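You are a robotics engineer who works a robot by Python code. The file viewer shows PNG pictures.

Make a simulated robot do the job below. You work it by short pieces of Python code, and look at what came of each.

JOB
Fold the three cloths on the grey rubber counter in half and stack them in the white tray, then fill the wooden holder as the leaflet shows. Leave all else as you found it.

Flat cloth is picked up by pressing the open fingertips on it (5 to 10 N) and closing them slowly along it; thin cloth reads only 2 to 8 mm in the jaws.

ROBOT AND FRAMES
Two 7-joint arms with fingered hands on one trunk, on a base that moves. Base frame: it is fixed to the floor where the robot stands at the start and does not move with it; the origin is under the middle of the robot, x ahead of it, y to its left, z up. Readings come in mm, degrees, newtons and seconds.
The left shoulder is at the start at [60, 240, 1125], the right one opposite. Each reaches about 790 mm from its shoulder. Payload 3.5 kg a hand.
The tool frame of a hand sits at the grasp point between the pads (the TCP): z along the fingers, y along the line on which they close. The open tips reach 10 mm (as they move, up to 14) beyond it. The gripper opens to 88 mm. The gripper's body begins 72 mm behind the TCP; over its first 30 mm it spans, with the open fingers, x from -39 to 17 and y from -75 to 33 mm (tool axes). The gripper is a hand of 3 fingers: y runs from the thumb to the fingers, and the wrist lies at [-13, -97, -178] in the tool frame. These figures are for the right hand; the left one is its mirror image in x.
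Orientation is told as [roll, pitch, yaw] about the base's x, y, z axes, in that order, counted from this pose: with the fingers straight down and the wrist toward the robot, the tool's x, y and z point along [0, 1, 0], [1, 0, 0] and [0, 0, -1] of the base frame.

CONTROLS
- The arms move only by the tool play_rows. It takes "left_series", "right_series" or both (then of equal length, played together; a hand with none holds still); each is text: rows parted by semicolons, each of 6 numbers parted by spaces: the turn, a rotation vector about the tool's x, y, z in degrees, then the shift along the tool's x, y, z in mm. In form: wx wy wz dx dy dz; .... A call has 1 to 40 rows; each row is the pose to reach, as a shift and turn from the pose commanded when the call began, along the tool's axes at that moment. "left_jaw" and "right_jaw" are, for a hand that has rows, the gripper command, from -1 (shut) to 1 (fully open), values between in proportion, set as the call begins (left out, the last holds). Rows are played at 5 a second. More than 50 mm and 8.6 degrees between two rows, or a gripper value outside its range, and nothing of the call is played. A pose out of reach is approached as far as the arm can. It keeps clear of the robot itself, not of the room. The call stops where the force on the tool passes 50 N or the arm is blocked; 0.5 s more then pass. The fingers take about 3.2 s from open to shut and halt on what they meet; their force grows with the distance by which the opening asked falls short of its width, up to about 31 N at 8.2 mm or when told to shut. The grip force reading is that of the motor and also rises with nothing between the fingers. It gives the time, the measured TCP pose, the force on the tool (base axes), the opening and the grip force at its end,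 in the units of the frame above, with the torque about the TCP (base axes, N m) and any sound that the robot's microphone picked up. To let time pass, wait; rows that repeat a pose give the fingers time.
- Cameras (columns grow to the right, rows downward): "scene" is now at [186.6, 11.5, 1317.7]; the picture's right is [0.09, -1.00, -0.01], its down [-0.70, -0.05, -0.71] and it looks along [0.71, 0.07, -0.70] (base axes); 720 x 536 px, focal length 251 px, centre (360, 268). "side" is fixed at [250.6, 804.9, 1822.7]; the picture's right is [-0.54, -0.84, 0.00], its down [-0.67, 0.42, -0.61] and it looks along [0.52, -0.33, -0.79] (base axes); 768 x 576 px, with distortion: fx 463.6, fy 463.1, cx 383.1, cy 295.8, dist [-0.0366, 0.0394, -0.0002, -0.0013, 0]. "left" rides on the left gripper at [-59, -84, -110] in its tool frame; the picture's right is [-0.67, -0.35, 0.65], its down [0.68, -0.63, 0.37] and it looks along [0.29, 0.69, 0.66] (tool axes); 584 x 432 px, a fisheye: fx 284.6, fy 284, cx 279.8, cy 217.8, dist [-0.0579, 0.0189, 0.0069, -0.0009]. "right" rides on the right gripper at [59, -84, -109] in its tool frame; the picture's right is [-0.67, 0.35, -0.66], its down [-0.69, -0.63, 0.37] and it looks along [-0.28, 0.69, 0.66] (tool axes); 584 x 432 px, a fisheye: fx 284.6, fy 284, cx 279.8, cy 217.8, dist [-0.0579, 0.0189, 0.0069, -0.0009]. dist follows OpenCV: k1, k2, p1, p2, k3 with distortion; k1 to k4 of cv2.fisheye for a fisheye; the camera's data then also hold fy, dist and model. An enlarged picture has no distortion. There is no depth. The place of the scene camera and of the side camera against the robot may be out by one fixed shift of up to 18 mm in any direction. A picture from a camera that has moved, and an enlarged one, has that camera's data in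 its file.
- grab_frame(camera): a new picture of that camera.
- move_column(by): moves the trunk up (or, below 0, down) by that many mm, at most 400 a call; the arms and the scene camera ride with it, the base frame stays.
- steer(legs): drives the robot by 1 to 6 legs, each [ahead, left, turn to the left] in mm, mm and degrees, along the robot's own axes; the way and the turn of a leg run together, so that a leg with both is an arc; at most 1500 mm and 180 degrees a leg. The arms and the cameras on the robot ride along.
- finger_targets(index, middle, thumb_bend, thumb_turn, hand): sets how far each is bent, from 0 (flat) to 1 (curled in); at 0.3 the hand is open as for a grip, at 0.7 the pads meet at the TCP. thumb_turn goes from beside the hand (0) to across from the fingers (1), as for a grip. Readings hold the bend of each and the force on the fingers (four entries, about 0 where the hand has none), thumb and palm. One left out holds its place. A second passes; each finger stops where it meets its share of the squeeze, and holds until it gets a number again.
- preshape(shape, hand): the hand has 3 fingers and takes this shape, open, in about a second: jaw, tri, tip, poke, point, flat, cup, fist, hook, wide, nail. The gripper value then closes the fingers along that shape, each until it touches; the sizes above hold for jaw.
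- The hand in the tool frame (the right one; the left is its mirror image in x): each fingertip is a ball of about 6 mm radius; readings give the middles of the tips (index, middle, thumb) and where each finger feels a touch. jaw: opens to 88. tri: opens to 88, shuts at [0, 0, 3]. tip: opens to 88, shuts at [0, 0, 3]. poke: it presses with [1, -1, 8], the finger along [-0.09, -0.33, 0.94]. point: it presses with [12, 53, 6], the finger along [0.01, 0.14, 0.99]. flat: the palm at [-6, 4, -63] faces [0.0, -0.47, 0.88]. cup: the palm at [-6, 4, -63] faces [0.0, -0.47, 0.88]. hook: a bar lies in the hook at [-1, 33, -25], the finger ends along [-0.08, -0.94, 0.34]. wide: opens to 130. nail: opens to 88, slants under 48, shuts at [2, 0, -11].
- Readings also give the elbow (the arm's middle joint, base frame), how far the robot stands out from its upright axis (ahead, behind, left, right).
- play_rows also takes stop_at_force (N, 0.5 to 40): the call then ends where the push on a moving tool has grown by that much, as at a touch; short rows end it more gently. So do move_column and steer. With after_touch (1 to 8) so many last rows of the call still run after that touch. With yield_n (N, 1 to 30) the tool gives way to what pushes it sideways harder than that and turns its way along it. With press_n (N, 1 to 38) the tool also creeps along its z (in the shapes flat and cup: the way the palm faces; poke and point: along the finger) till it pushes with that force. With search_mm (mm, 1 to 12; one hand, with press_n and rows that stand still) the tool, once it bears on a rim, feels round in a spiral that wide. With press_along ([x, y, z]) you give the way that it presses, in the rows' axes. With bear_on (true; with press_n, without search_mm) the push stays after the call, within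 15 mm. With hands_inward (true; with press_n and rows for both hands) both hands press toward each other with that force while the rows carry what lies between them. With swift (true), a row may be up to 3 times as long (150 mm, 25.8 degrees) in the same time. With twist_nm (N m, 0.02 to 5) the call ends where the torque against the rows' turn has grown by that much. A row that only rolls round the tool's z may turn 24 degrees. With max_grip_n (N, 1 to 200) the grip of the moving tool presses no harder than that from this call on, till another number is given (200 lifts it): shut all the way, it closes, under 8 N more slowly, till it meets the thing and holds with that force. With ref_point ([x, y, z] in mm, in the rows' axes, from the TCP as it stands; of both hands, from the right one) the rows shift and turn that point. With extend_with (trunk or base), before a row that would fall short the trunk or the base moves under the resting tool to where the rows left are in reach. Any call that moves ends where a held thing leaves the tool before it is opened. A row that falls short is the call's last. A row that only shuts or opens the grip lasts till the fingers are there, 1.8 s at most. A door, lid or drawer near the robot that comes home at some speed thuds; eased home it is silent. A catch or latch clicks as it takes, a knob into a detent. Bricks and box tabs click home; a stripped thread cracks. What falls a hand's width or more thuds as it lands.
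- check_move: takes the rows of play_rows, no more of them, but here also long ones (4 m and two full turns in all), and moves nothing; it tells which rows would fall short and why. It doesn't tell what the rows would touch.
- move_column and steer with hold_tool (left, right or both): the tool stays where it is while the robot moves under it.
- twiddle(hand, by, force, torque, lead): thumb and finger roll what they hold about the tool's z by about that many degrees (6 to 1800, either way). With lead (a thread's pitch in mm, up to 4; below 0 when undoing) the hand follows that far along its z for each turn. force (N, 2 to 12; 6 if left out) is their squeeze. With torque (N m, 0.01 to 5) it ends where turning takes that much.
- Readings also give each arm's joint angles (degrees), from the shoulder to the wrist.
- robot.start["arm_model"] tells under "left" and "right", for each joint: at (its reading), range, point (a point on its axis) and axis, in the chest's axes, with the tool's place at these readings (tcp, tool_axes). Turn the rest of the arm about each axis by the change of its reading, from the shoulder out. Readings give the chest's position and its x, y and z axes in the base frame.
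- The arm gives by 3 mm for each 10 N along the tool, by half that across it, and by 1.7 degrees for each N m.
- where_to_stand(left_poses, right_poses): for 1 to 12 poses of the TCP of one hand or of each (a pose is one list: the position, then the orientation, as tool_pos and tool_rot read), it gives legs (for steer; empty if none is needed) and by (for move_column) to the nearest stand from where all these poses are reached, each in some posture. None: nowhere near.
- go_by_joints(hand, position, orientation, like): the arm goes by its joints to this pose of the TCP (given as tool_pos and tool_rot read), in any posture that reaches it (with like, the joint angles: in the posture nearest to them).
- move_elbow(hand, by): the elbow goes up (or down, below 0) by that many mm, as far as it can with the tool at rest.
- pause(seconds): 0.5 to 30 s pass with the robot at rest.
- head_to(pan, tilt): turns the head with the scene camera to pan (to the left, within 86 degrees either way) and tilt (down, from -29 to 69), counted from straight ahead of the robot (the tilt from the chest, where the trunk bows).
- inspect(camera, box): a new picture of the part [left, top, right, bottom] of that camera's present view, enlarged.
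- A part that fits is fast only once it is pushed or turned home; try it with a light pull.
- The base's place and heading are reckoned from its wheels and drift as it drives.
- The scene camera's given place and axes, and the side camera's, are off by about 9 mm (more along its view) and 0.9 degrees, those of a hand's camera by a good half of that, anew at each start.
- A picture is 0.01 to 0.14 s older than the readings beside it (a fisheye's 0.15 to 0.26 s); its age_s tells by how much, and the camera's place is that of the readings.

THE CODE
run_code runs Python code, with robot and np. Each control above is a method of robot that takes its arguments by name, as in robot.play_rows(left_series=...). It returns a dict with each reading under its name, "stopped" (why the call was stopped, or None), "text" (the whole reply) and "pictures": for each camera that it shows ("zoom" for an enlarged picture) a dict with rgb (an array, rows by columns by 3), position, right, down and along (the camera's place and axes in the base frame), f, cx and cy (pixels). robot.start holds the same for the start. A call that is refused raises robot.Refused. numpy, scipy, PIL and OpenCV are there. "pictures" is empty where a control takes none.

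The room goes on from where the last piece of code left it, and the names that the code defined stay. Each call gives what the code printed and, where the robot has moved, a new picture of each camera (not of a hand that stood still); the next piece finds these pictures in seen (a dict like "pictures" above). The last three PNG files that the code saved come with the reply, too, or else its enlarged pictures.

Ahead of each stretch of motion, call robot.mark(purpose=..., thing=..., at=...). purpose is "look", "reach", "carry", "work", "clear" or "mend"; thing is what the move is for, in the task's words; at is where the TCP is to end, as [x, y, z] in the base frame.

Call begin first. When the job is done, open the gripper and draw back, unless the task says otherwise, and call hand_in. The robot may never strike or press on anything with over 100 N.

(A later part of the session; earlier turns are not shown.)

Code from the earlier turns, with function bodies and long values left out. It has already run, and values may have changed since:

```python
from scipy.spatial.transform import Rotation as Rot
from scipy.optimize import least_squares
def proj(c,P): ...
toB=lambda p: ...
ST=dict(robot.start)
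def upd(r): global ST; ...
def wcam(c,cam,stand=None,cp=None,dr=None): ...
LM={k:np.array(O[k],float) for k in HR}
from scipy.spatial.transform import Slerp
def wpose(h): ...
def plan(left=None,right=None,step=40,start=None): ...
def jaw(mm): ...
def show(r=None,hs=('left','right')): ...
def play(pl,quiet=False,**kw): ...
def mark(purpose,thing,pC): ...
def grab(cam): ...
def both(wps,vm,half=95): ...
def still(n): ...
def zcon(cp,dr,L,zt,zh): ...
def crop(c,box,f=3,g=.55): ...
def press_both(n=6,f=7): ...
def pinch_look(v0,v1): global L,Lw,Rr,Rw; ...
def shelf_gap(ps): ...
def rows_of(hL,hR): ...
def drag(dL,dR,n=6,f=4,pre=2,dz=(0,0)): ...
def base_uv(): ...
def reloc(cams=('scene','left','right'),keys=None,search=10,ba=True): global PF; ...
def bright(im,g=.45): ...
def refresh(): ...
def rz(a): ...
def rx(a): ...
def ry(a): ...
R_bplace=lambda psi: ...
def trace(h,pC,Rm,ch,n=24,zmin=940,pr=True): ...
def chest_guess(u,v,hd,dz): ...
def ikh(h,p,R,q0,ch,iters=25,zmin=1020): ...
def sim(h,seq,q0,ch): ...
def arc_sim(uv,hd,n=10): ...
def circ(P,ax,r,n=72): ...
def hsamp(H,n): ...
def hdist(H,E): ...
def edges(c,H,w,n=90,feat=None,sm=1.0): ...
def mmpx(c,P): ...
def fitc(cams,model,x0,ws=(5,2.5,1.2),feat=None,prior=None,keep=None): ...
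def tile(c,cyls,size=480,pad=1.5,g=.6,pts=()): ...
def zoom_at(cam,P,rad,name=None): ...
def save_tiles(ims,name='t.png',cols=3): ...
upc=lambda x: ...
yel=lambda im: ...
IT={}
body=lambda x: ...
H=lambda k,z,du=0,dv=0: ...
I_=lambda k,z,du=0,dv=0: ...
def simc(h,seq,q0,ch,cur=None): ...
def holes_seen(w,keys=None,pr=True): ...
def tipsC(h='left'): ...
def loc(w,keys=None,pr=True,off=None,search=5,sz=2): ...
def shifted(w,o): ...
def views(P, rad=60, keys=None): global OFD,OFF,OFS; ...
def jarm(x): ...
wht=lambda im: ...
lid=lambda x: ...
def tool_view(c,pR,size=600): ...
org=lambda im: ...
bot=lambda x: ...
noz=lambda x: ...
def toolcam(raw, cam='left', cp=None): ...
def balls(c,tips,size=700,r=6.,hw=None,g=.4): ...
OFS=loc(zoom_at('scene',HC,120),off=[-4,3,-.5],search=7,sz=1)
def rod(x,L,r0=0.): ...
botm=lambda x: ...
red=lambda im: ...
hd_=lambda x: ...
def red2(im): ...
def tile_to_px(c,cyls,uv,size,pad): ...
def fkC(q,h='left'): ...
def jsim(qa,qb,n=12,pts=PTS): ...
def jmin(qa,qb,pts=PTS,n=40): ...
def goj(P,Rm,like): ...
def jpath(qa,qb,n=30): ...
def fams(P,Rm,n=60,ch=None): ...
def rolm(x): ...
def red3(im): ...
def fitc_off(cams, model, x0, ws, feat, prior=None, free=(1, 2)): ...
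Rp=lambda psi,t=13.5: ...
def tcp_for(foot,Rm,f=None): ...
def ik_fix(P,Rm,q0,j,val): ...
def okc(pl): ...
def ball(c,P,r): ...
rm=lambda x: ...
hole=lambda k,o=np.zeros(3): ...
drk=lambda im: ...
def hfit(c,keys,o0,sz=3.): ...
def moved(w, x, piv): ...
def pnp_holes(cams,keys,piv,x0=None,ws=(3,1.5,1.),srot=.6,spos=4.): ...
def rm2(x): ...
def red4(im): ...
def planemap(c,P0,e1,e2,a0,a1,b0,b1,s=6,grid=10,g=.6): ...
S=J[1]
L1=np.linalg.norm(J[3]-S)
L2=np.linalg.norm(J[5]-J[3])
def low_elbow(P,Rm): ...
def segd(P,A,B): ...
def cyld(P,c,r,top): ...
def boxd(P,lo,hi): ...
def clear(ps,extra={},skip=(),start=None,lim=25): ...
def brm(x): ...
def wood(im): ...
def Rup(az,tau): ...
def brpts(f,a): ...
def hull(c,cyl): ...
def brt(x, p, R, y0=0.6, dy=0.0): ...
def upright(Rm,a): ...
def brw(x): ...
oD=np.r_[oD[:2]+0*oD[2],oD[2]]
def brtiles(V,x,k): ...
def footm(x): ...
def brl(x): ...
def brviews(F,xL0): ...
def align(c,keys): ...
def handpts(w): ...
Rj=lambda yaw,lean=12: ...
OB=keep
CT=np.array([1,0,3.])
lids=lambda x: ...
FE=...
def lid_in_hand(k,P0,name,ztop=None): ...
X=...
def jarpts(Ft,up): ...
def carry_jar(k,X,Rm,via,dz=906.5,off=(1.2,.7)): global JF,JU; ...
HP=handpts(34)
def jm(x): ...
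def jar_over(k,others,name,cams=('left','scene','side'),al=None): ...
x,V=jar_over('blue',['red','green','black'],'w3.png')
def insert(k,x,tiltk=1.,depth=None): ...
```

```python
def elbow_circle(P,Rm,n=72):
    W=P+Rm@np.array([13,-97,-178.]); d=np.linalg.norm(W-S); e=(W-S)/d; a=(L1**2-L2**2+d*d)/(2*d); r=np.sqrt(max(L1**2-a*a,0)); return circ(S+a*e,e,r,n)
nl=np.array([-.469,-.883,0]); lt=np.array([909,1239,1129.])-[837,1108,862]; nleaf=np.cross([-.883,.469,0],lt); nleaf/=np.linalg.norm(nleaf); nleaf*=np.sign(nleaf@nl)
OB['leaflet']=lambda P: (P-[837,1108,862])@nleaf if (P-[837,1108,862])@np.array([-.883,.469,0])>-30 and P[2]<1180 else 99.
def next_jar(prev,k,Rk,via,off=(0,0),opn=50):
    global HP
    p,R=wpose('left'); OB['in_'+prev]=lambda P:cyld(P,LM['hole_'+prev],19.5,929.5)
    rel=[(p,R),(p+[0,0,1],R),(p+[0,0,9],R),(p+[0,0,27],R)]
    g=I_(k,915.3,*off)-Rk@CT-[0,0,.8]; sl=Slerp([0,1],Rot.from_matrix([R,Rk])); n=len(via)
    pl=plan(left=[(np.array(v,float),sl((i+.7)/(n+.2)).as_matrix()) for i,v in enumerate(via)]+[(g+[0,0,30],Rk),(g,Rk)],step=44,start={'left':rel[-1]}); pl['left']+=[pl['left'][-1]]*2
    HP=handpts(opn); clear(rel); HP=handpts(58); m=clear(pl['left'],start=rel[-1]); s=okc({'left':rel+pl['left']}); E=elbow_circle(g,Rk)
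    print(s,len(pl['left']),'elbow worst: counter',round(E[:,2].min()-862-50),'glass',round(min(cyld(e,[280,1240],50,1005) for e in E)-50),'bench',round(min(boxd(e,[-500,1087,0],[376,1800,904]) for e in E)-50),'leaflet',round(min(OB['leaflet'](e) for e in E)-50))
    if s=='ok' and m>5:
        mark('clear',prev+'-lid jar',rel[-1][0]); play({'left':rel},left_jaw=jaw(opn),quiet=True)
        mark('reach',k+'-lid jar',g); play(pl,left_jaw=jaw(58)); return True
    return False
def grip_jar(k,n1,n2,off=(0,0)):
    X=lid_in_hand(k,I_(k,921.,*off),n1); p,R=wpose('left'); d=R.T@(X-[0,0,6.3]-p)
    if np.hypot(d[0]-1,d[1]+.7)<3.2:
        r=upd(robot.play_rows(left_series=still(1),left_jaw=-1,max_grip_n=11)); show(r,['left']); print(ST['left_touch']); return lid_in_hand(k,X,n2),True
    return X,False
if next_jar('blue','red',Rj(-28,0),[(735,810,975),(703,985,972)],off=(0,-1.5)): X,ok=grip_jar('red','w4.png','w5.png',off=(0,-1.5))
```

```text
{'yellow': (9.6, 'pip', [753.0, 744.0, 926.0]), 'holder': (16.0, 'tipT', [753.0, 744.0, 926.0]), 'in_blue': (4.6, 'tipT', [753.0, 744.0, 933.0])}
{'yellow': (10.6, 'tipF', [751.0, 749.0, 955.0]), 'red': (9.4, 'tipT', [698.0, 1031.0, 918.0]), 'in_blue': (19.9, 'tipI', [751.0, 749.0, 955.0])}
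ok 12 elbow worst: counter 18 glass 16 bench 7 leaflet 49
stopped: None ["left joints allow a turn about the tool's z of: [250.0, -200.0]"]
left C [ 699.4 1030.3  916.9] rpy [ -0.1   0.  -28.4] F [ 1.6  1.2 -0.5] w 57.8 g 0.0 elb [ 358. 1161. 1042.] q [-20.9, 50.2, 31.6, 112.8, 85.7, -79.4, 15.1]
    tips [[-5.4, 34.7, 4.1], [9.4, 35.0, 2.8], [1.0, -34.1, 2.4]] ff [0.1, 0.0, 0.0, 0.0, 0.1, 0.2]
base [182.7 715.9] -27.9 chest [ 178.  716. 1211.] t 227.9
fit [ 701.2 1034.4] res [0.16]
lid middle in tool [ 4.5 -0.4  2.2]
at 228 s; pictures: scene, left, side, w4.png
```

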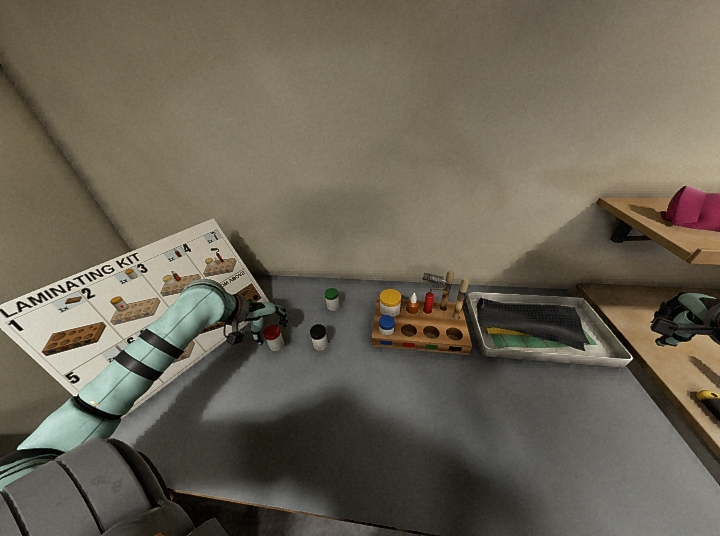

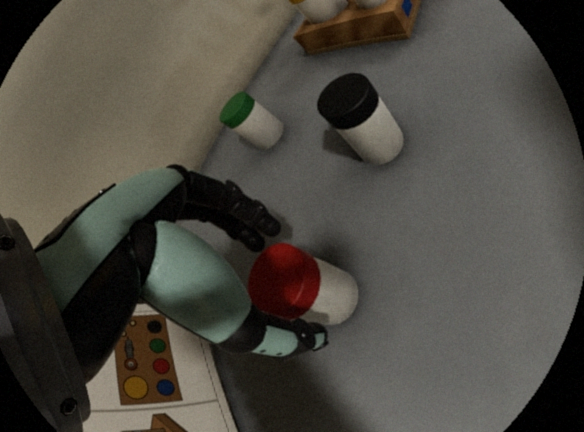

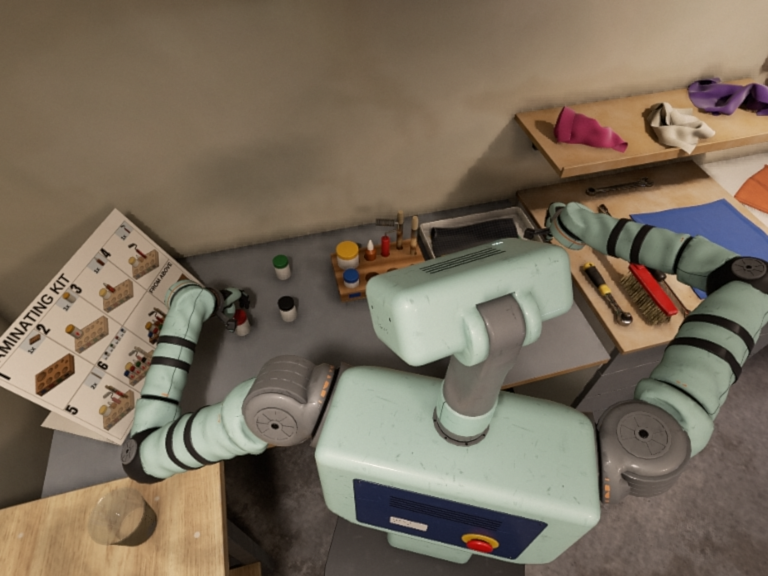

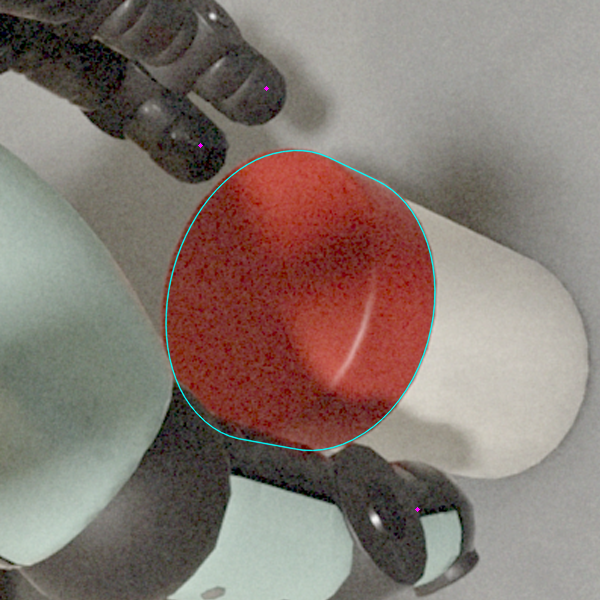

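```python
p,R=wpose('left')
r=play({'left':[(p+R@np.array([2.9,0,0])+[0,0,.6],R)]*2},left_jaw=-1,max_grip_n=11,quiet=True)
r=upd(robot.play_rows(left_series=still(1),left_jaw=-1)); show(r,['left']); print(ST['left_touch'])
X=lid_in_hand('red',X,'w5.png')
cg=zoom_at('left',I_('green',915),40); ck=zoom_at('left',I_('black',915),40)
for k,c in (('green',cg),('black',ck)): print(k,fitc([c],lambda x:lids([x[0],x[1],921.]),IT[k][:2],ws=(4,2,1.2),feat=FE[k])-IT[k][:2])
print('red',X[:2]-IT['red'][:2])
```

```text
stopped: None ["left joints allow a turn about the tool's z of: [250.0, -200.0]"]
left C [ 701.1 1033.7  917.8] rpy [ -0.1   0.  -28.4] F [ 1.1  0.5 -1.3] w 32.7 g 10.8 elb [ 358. 1162. 1043.] q [-20.9, 50.5, 32.0, 112.2, 86.2, -79.4, 14.5]
    tips [[-4.7, 21.6, 2.8], [8.7, 20.7, 3.6], [0.6, -25.8, 2.3]] ff [5.0, 1.9, 0.0, 0.1, 6.8, 0.0]
base [182.7 715.9] -27.9 chest [ 178.  716. 1211.] t 229.4
[[-4.1, 17.7, 3.8], [8.3, 16.0, 3.1], [-0.5, -19.9, 2.9]]
fit [ 699.9 1034.9] res [0.27]
lid middle in tool [ 0.4 -1.7  3.1]
fit [853.8 915.5] res [0.15]
green [-0.2  1.9]
fit [714.1 918.2] res [0.18]
black [1.82 2.61]
red [0.94 1.69]
at 229 s; pictures: scene, left, side, w5.png
```

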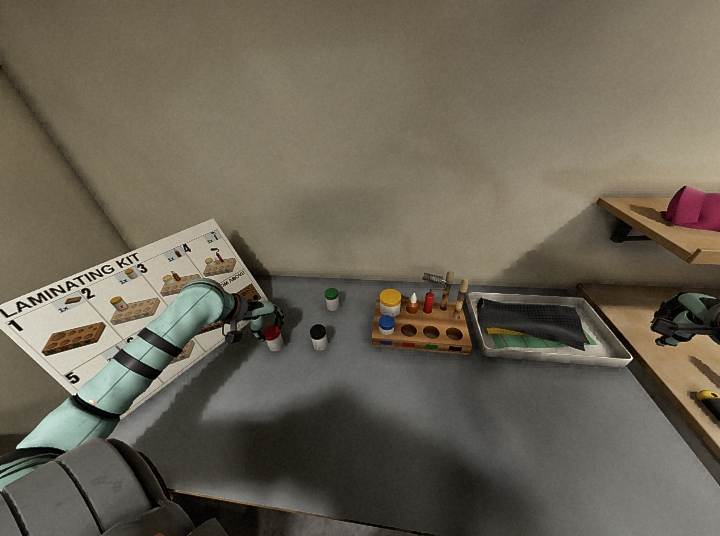

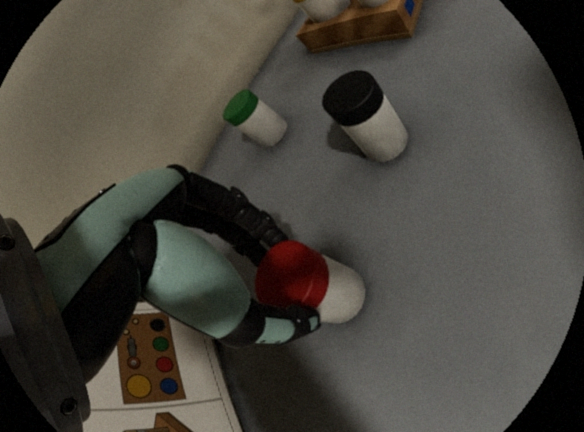

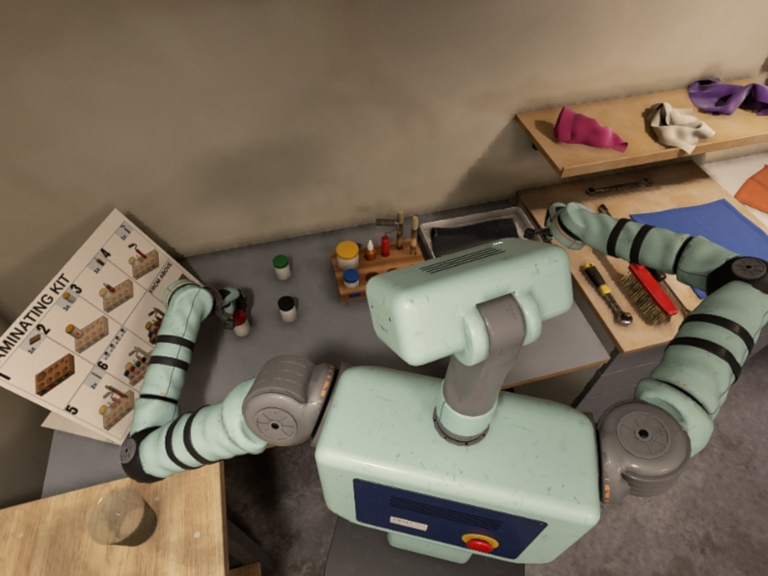

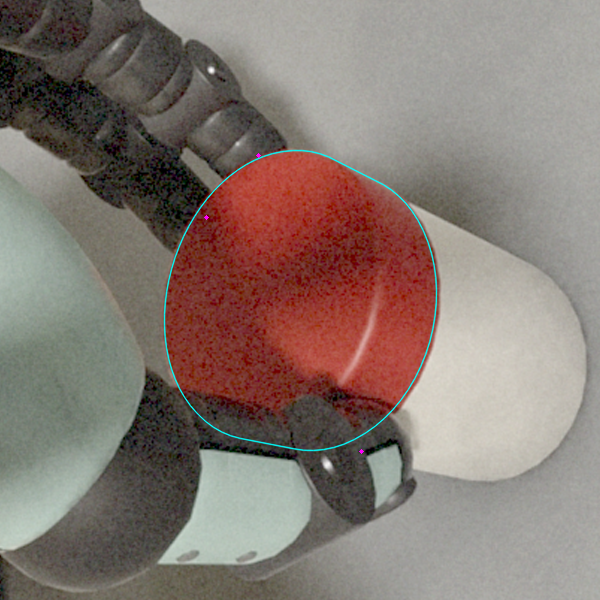

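```python
HP=handpts(34)
if carry_jar('red',X,Rj(-52,0),[(701,1028,965),(708,955,1006),(733,765,1008),(750,696,993)],off=(.8,0)):
    x,V=jar_over('red',['green','black'],'w6.png',al=['red'])
```

```text
{'holder': (6.5, 'rim5', [753.0, 687.0, 962.0]), 'in_blue': (10.7, 'rim4', [750.0, 695.0, 989.0])}
ok 17 932
stopped: None ["left joints allow a turn about the tool's z of: [130.0, -80.0]"]
left C [754.5 686.1 962.7] rpy [ -0.2   0.1 -51.8] F [ 0.8  0.7 -0.9] w 30.0 g 11.1 elb [ 574. 1004. 1062.] q [37.3, 49.4, -22.6, 103.2, 78.0, -87.1, 38.8]
    tips [[-6.0, 20.8, 4.5], [8.8, 19.9, 3.7], [1.7, -24.6, 2.9]] ff [6.3, 3.7, 0.0, 0.0, 10.2, 0.0]
base [182.7 715.9] -27.9 chest [ 179.  715. 1212.] t 232.9
pnp [-2.67  0.85  0.23 -0.38 -1.61  0.05] [0.22, 0.54, 0.19, 0.2]
fit [0.1 0.2] res [0.15, 0.09]
fit [-0.4 -0.3] res [0.34]
fit [754.4 687.8 907.   -3.5   1.4  19.2] res [0.45, 0.11, 0.15, 0.38, 0.2, 0.31]
expected [ -0.8   0.  907. ] foot-hole [ 2.48 -0.76] z 907.0 tilt [-3.4  1.4]
at 233 s; pictures: scene, left, side, w6.png
```

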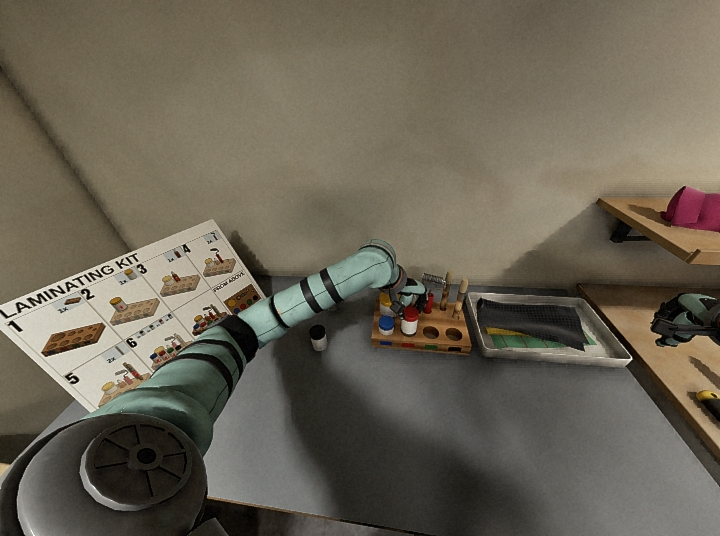

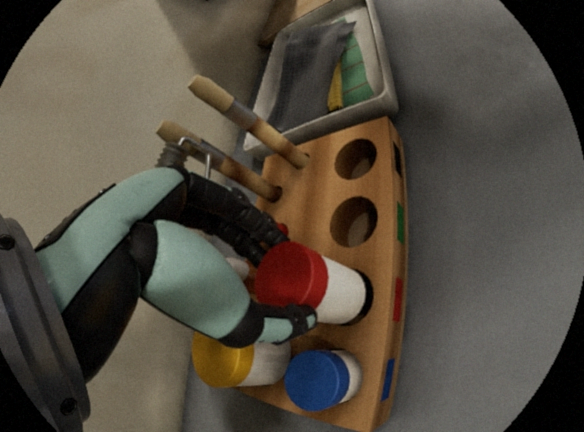

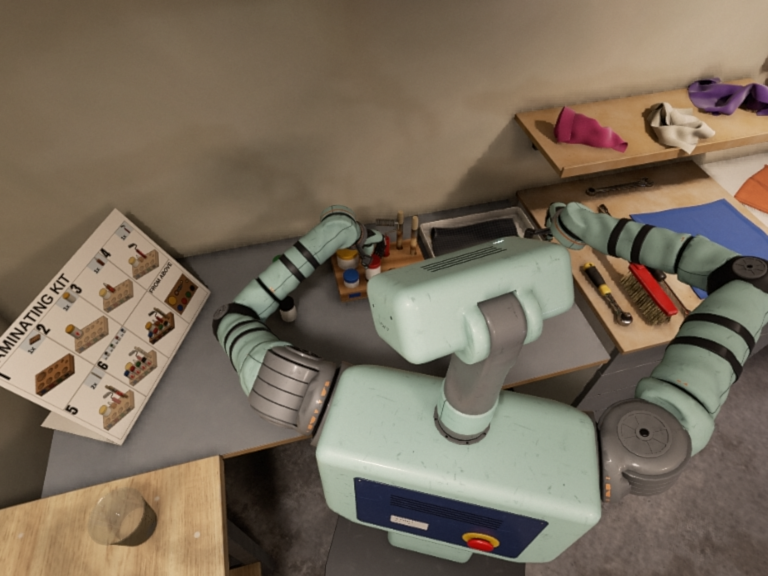

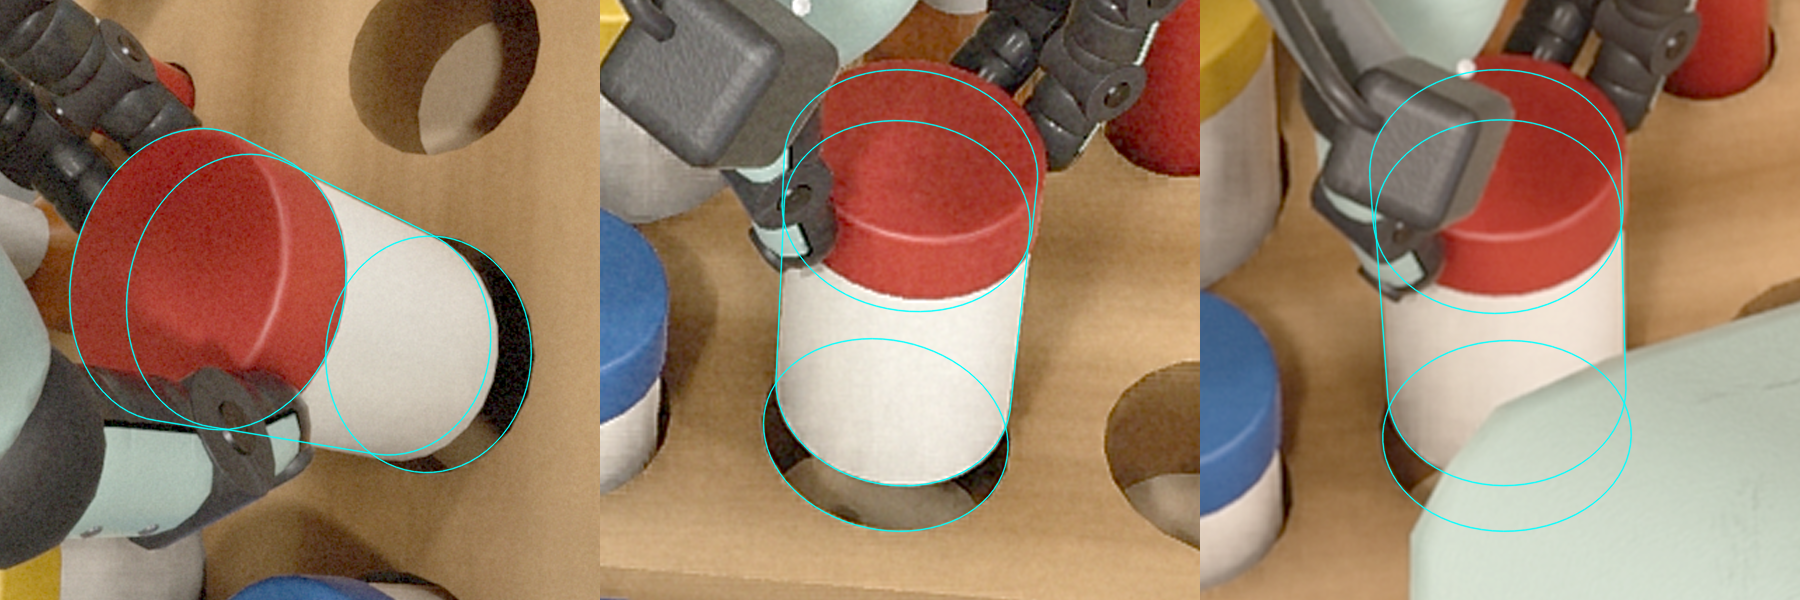

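```python
def shift_holes(cams,keys,x0,ws=(3,1.5,1.)):
    x=np.array(x0,float)
    for w in ws:
        Es=[]
        for c,ks in zip(cams,keys):
            cm=shifted(c,-x)
            for k in ks:
                cy=hole(k)[0]; m=mmpx(cm,cy[0]); E=edges(cm,hull(cm,cy),max(w/m,2.),feat=drk,n=50)
                if len(E)>8: Es.append((c,cy,E,m))
        f=lambda x: np.concatenate([hdist(hull(shifted(c,-x),cy),E)*m for c,cy,E,m in Es])
        x=least_squares(f,x,loss='cauchy',f_scale=.3).x
    print('hand offset',x.round(2),[round(float(np.median(abs(hdist(hull(shifted(c,-x),cy),E)))*m),2) for c,cy,E,m in Es]); return x
def jar_over(k,others,name,cams=('left','scene','side'),al=None):
    p,R=wpose('left'); F=p+R@JF; V={}
    cf=zoom_at('left',F+[0,0,15],55); cfull=wcam(grab('left'),'left')
    xL=shift_holes([cf,cfull],[[k]+others[:1],[k]+others],[-.5,-.3,.7]); V['left']=shifted(cf,-xL)
    if 'scene' in cams: V['scene']=align(shifted(zoom_at('scene',F+[0,-10,15],60),OFS+[1,0,0]),[k]+others[:1])
    if 'side' in cams: V['side']=shifted(zoom_at('side',F+[0,-10,15],60),oD+[1.3,-.3,0])
    F=F+xL
    x=fitc(list(V.values()),jm,[F[0],F[1],F[2],0,0,19],ws=(3,2,1.2,1),feat=[wht,FE[k]])
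    print('expected',(F-H(k,0)).round(1),'foot-hole',(x[:2]-LM['hole_'+k][:2]).round(2),'z',x[2].round(1),'tilt',np.degrees(x[3:5]/59).round(1))
    save_tiles([tile(c,jm(x)+hole(k),pad=1.3,size=600,g=.55) for c in V.values()],name); return x,V
x,V=jar_over('red',['green','black'],'w7.png')
```

```text
hand offset [-1.22  0.66  1.52] [0.22, 0.25, 0.72, 0.23, 0.3]
fit [0.1 0.2] res [0.16, 0.1]
fit [752.9 688.2 907.9  -0.3  -0.1  19.1] res [0.56, 0.34, 0.08, 0.19, 0.23, 0.23]
expected [  0.6  -0.2 908.3] foot-hole [ 1.   -0.33] z 907.9 tilt [-0.3 -0.1]
at 233 s; pictures: w7.png
```

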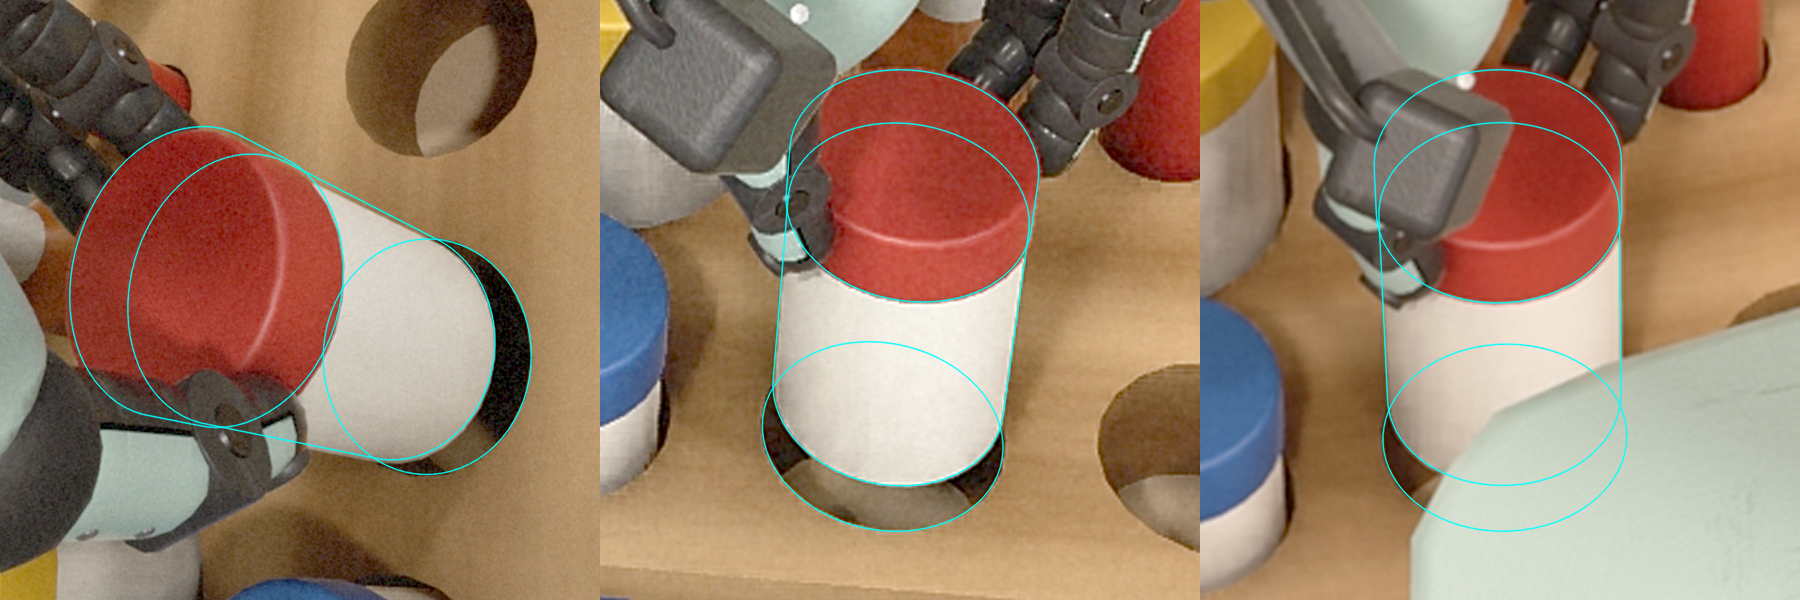

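```python
r=insert('red',x,0.)
p,R=wpose('left')
if r is not None and p[2]<928:
    if next_jar('red','green',Rj(-42,12),[(765,740,978),(830,880,975)],off=(0,.8)): X,ok=grip_jar('green','w8.png','w9.png',off=(0,.8))
```

```text
shift [-1.   0.3  0. ]
{'holder': (15.4, 'tipT', [754.0, 686.0, 925.0]), 'in_blue': (14.6, 'ipT', [754.0, 686.0, 925.0])}
ok
stopped: None ["left joints allow a turn about the tool's z of: [260.0, -150.0]"]
left C [753.5 686.5 925.8] rpy [ -0.2   0.  -51.7] F [1.  1.2 1.4] w 30.5 g 10.5 elb [ 563. 1004. 1044.] q [34.0, 47.1, -23.6, 101.1, 72.9, -82.0, 35.1]
    tips [[-4.5, 20.5, 3.4], [8.8, 19.6, 3.2], [-0.2, -24.8, 3.1]] ff [6.6, 3.9, 0.0, 0.0, 10.6, 0.0]
base [182.7 715.9] -27.9 chest [ 179.  715. 1212.] t 235.3
short by 1.0
{'holder': (16.3, 'tipT', [754.0, 687.0, 926.0]), 'in_blue': (11.5, 'tipT', [754.0, 687.0, 926.0]), 'in_red': (3.4, 'tipT', [754.0, 687.0, 926.0])}
{'yellow': (19.0, 'tipI', [785.0, 793.0, 978.0]), 'bottle': (24.9, 'dip', [757.0, 705.0, 965.0]), 'green': (9.4, 'tipI', [853.0, 913.0, 917.0]), 'in_blue': (20.0, 'tipT', [754.0, 691.0, 956.0]), 'in_red': (21.7, 'tipI', [754.0, 691.0, 956.0])}
ok 11 elbow worst: counter 61 glass 182 bench 119 leaflet 49
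stopped: None ["left joints allow a turn about the tool's z of: [90.0, -160.0]"]
left C [852.4 913.3 916.1] rpy [ 11.6  -0.1 -42.2] F [ 1.6  0.4 -0.2] w 59.4 g 0.0 elb [ 522. 1094. 1071.] q [18.0, 60.4, -5.0, 88.4, 75.4, -69.7, 8.0]
    tips [[-5.6, 34.5, 3.9], [9.4, 34.8, 2.7], [1.5, -34.6, 2.9]] ff [0.1, 0.0, 0.0, 0.0, 0.1, 0.0]
base [182.7 715.9] -27.9 chest [ 179.  715. 1211.] t 239.9
fit [853.4 913.1] res [0.18]
lid middle in tool [0.2 0.9 1.5]
stopped: None ["left joints allow a turn about the tool's z of: [90.0, -160.0]"]
left C [852.9 913.5 916.1] rpy [ 11.7  -0.1 -42.2] F [ 1.7  0.5 -0.2] w 30.5 g 10.5 elb [ 522. 1094. 1071.] q [18.1, 60.4, -5.0, 88.3, 75.4, -69.7, 7.9]
    tips [[-5.0, 21.9, 3.7], [9.2, 20.7, 3.3], [0.5, -24.4, 3.6]] ff [6.5, 3.0, 0.0, 0.0, 9.7, 0.1]
base [182.7 715.9] -27.9 chest [ 179.  715. 1211.] t 242.0
[[-5.2, 17.7, 3.9], [6.7, 16.2, 3.1], [-1.1, -20.1, 2.8]]
fit [851.8 914.1] res [0.22]
lid middle in tool [-0.6 -1.2  1.3]
at 242 s; pictures: scene, left, side, w8.png, w9.png
```

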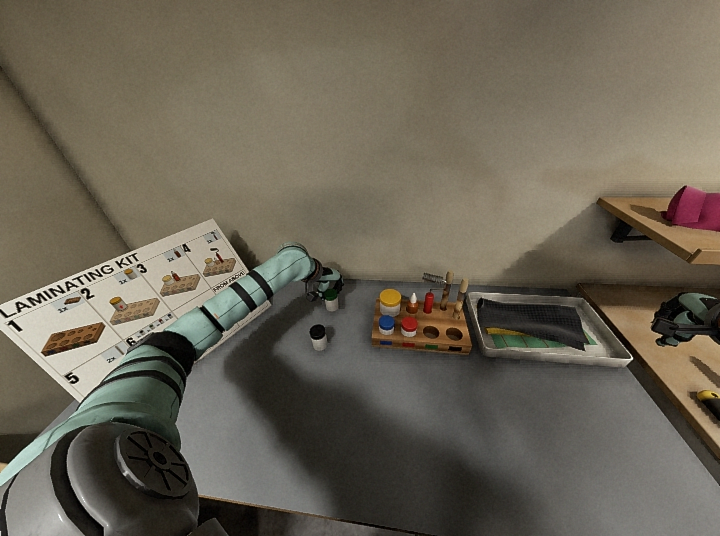

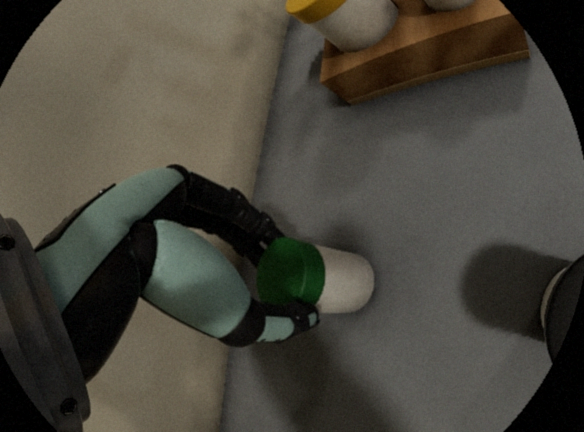

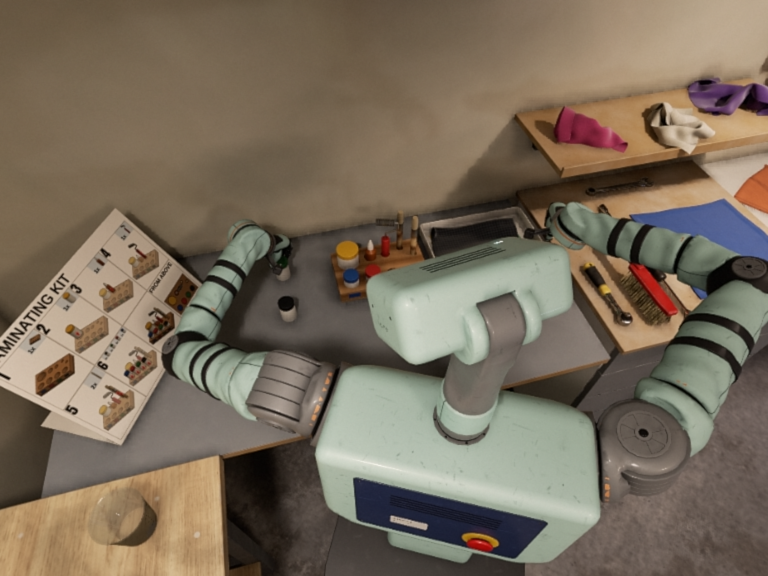

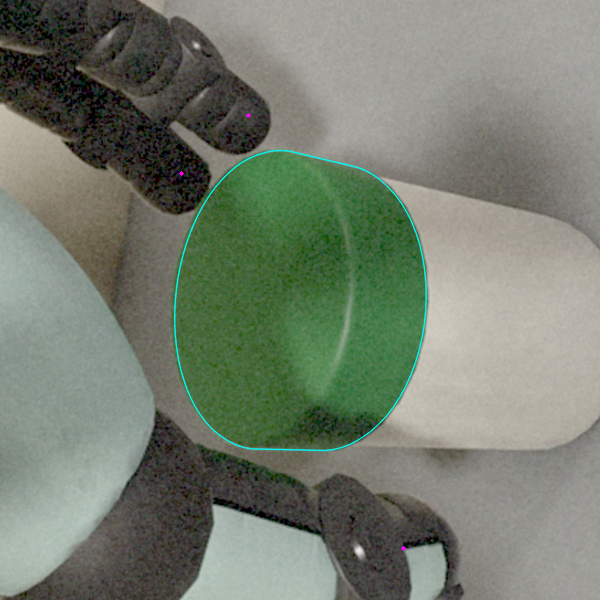

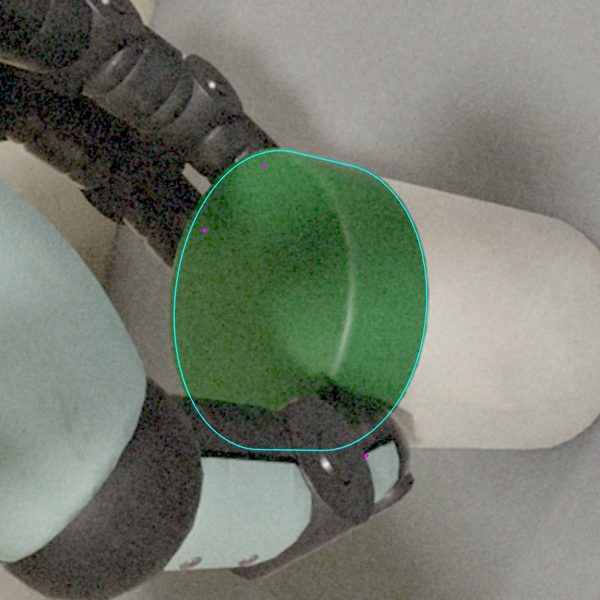

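```python
HP=handpts(34)
if carry_jar('green',X,Rj(-55,12),[(848,908,960),(790,835,998),(738,735,1005),(746,640,992)],off=(.2,-.3)):
    x,V=jar_over('green',['black'],'w10.png',cams=('left','scene'))
```

```text
{'roller': (21.2, 'b7', [753.0, 631.0, 961.0]), 'holder': (6.5, 'rim10', [753.0, 631.0, 961.0]), 'in_blue': (19.6, 'rim9', [755.0, 784.0, 1003.0]), 'in_red': (11.1, 'rim3', [744.0, 650.0, 995.0])}
ok 16 960
stopped: None ["left joints allow a turn about the tool's z of: [140.0, -130.0]"]
left C [754.5 629.5 960. ] rpy [ 12.3   0.1 -54.8] F [ 0.2  0.6 -1.2] w 30.8 g 11.6 elb [ 592.  951. 1063.] q [45.9, 42.5, -33.0, 101.4, 64.8, -91.4, 42.8]
    tips [[-5.0, 21.9, 3.7], [10.0, 20.3, 2.6], [0.5, -24.4, 3.6]] ff [6.7, 3.6, 0.1, 0.0, 10.4, 0.0]
base [182.7 715.9] -27.9 chest [ 179.  714. 1211.] t 245.3
hand offset [-0.43  0.59  0.94] [0.16, 0.1, 0.36, 0.15]
fit [-0.5  0.2] res [0.12, 0.11]
fit [754.  632.2 908.4  -2.8  -0.9  18.7] res [0.12, 0.06, 0.23, 0.35]
expected [  1.2  -0.9 906.7] foot-hole [ 1.8  -0.19] z 908.4 tilt [-2.7 -0.8]
at 245 s; pictures: scene, left, side, w10.png
```

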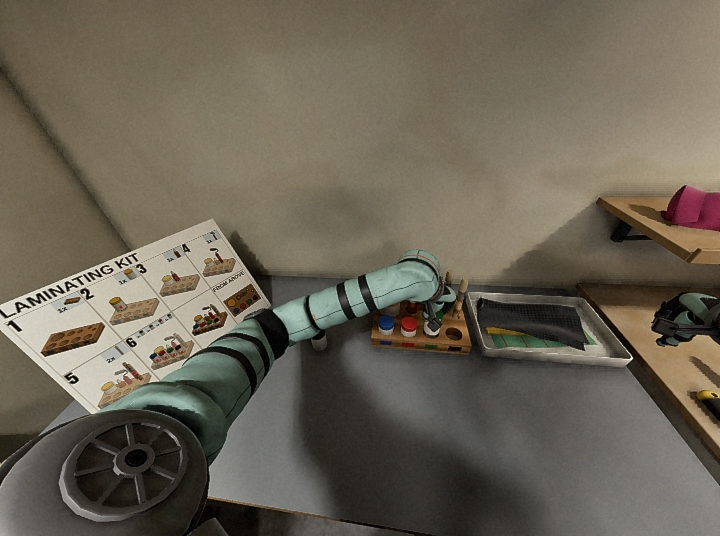

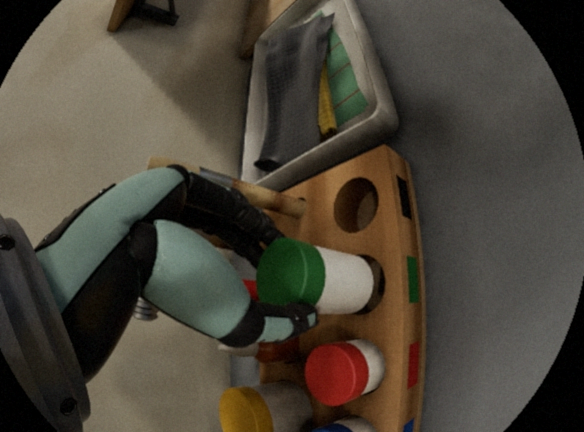

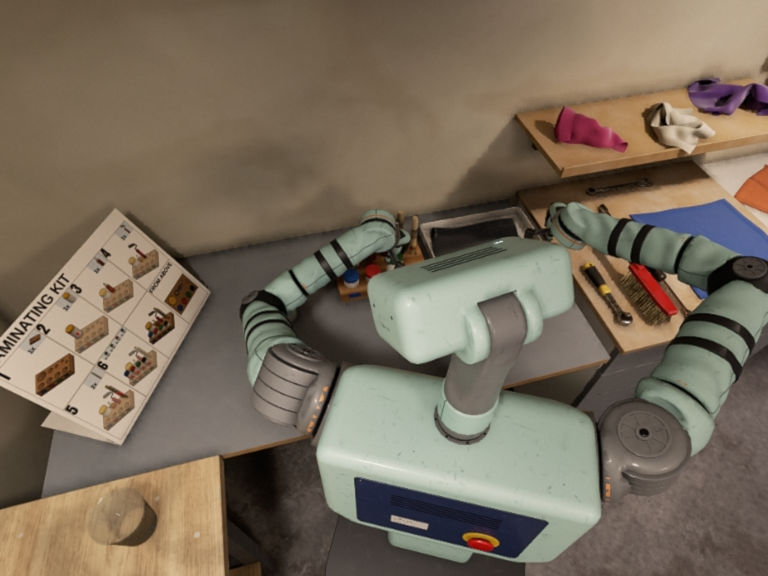

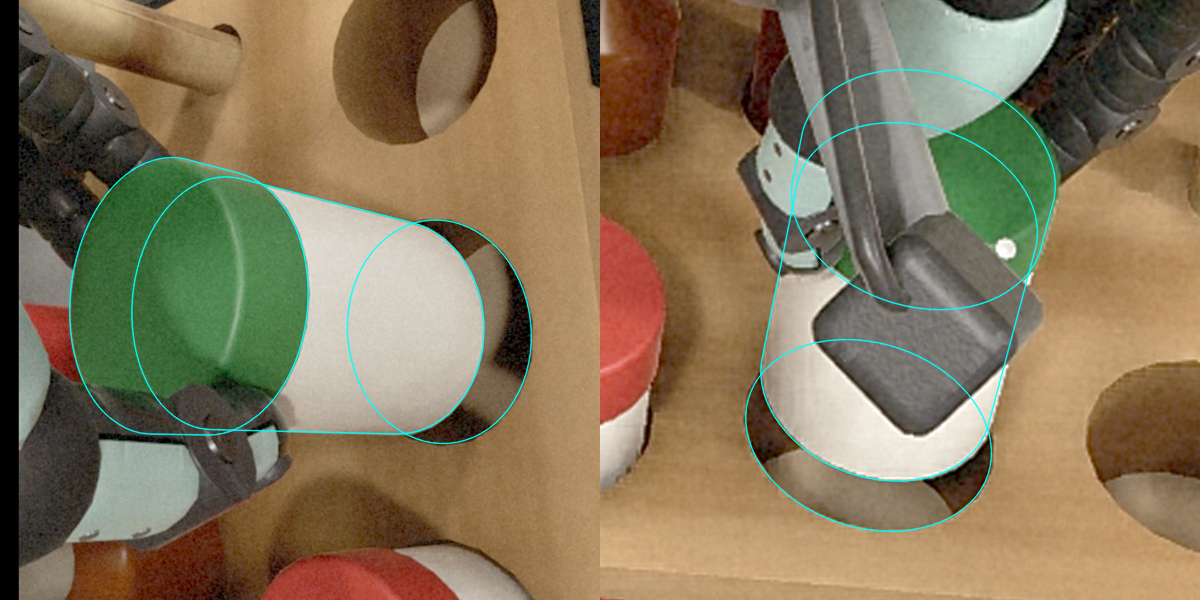

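```python
for zf in (906.5,907.5,908.5):
    y=fitc(list(V.values()),lambda y:jm([y[0],y[1],zf,y[2],y[3],19.05]),[x[0]+(908.4-zf)*1.2,x[1],x[3],x[4]],ws=(2,1.2,1),feat=[wht,FE['green']]); print(zf,y[:2]-LM['hole_green'][:2],np.degrees(y[2:]/59))
cd_=shifted(zoom_at('side',H('green',935),60),oD+[1.3,-.3,0]); cr=wcam(grab('right'),'right'); print(proj(cr,toB(H('green',930))))
save_tiles([tile(cd_,jm(x)+hole('green'),pad=1.6,size=600,g=.55),tile(V['left'],jm([y[0],y[1],zf,y[2],y[3],19.05]),pad=1.2,size=600)],'w11.png')
```

```text
fit [755.9 631.6  -2.9  -1. ] res [0.47, 0.29, 0.2, 0.38]
906.5 [ 3.69 -0.74] [-2.81 -0.94]
fit [755.1 631.9  -3.   -0.9] res [0.21, 0.1, 0.31, 0.4]
907.5 [ 2.88 -0.43] [-2.94 -0.9 ]
fit [754.4 631.9  -3.3  -0.6] res [0.21, 0.1, 0.18, 0.45]
908.5 [ 2.18 -0.43] [-3.18 -0.61]
[-122.54   88.8 ]
at 245 s; pictures: w11.png
```

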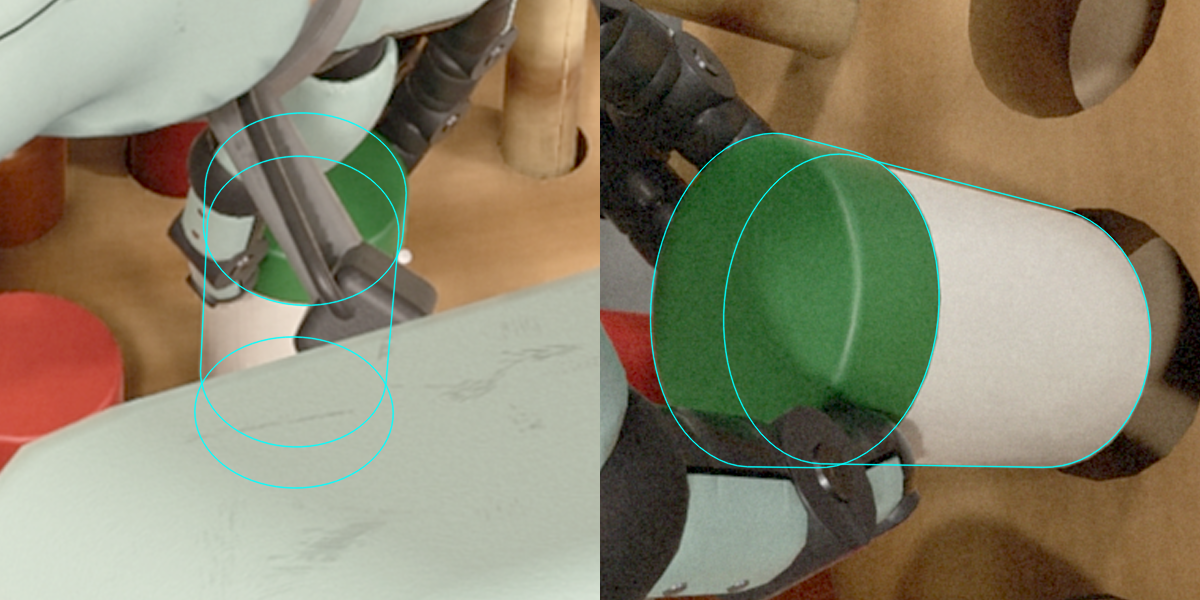

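```python
x=np.array([754.9,631.95,907.6,-3.,-.9,19.05]); r=insert('green',x,.9)
p,R=wpose('left')
if r is not None and p[2]<926.5:
    if next_jar('green','black',Rj(-40,17),[(742,690,975),(716,875,972)],off=(1.2,1.5)): X,ok=grip_jar('black','w12.png','w13.png',off=(1.2,1.5))
```

```text
shift [-0.3  1.1 -0. ]
{'roller': (11.2, 'b0', [754.0, 631.0, 941.0]), 'holder': (12.2, 'tipI', [754.0, 631.0, 922.0]), 'in_red': (13.5, 'tipT', [754.0, 631.0, 933.0])}
ok
stopped: None ["left joints allow a turn about the tool's z of: [120.0, -140.0]"]
left C [753.4 631.1 923.5] rpy [  9.7   0.8 -54.8] F [0.7 0.3 3.5] w 30.8 g 10.8 elb [ 582.  953. 1048.] q [42.9, 41.2, -33.6, 98.0, 62.7, -85.5, 39.2]
    tips [[-5.0, 21.9, 3.7], [10.0, 19.1, 2.7], [0.5, -24.4, 3.6]] ff [6.7, 4.1, 0.1, 0.1, 10.9, 0.0]
base [182.7 715.9] -27.9 chest [ 179.  714. 1211.] t 247.8
short by 1.1
{'roller': (12.3, 'b0', [753.0, 631.0, 942.0]), 'holder': (13.3, 'tipI', [753.0, 631.0, 924.0]), 'in_red': (9.1, 'tipT', [753.0, 631.0, 924.0]), 'in_green': (4.3, 'tipT', [753.0, 631.0, 924.0])}
{'roller': (18.0, 'b0', [752.0, 636.0, 953.0]), 'black': (9.7, 'tipI', [712.0, 916.0, 917.0]), 'in_red': (17.4, 'tipT', [752.0, 636.0, 953.0]), 'in_green': (17.3, 'tipI', [752.0, 636.0, 953.0])}
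ok 12 elbow worst: counter 4 glass 65 bench 10 leaflet 49
stopped: None ["left joints allow a turn about the tool's z of: [270.0, -200.0]"]
left C [712.1 916.2 915.7] rpy [ 16.6  -0.1 -39.8] F [ 2.  -0.5 -0.5] w 59.1 g 0.0 elb [ 439. 1165. 1096.] q [-9.4, 68.0, 1.2, 124.4, 58.6, -70.9, 36.9]
    tips [[-5.2, 34.9, 3.4], [9.5, 35.6, 2.2], [0.9, -36.0, 2.7]] ff [0.1, 0.1, 0.0, 0.0, 0.0, 0.0]
base [182.7 715.9] -27.9 chest [ 178.  716. 1211.] t 252.9
fit [713.8 916.7] res [0.24]
lid middle in tool [1.2 1.  1.4]
stopped: None ["left joints allow a turn about the tool's z of: [270.0, -200.0]"]
left C [712.3 916.1 915.6] rpy [ 16.6  -0.1 -39.8] F [ 1.9 -0.4 -0.6] w 30.8 g 11.2 elb [ 439. 1165. 1096.] q [-9.4, 68.0, 1.2, 124.4, 58.6, -70.9, 36.9]
    tips [[-4.9, 20.7, 4.3], [9.1, 19.9, 2.7], [0.1, -23.6, 3.2]] ff [6.8, 3.7, 0.1, 0.0, 10.5, 0.0]
base [182.7 715.9] -27.9 chest [ 179.  716. 1211.] t 254.7
[[-4.8, 18.9, 4.0], [7.4, 16.9, 3.1], [-0.2, -19.9, 2.9]]
fit [711.8 917.7] res [0.19]
lid middle in tool [ 0.6 -1.4  1.1]
at 255 s; pictures: scene, left, side, w12.png, w13.png
```

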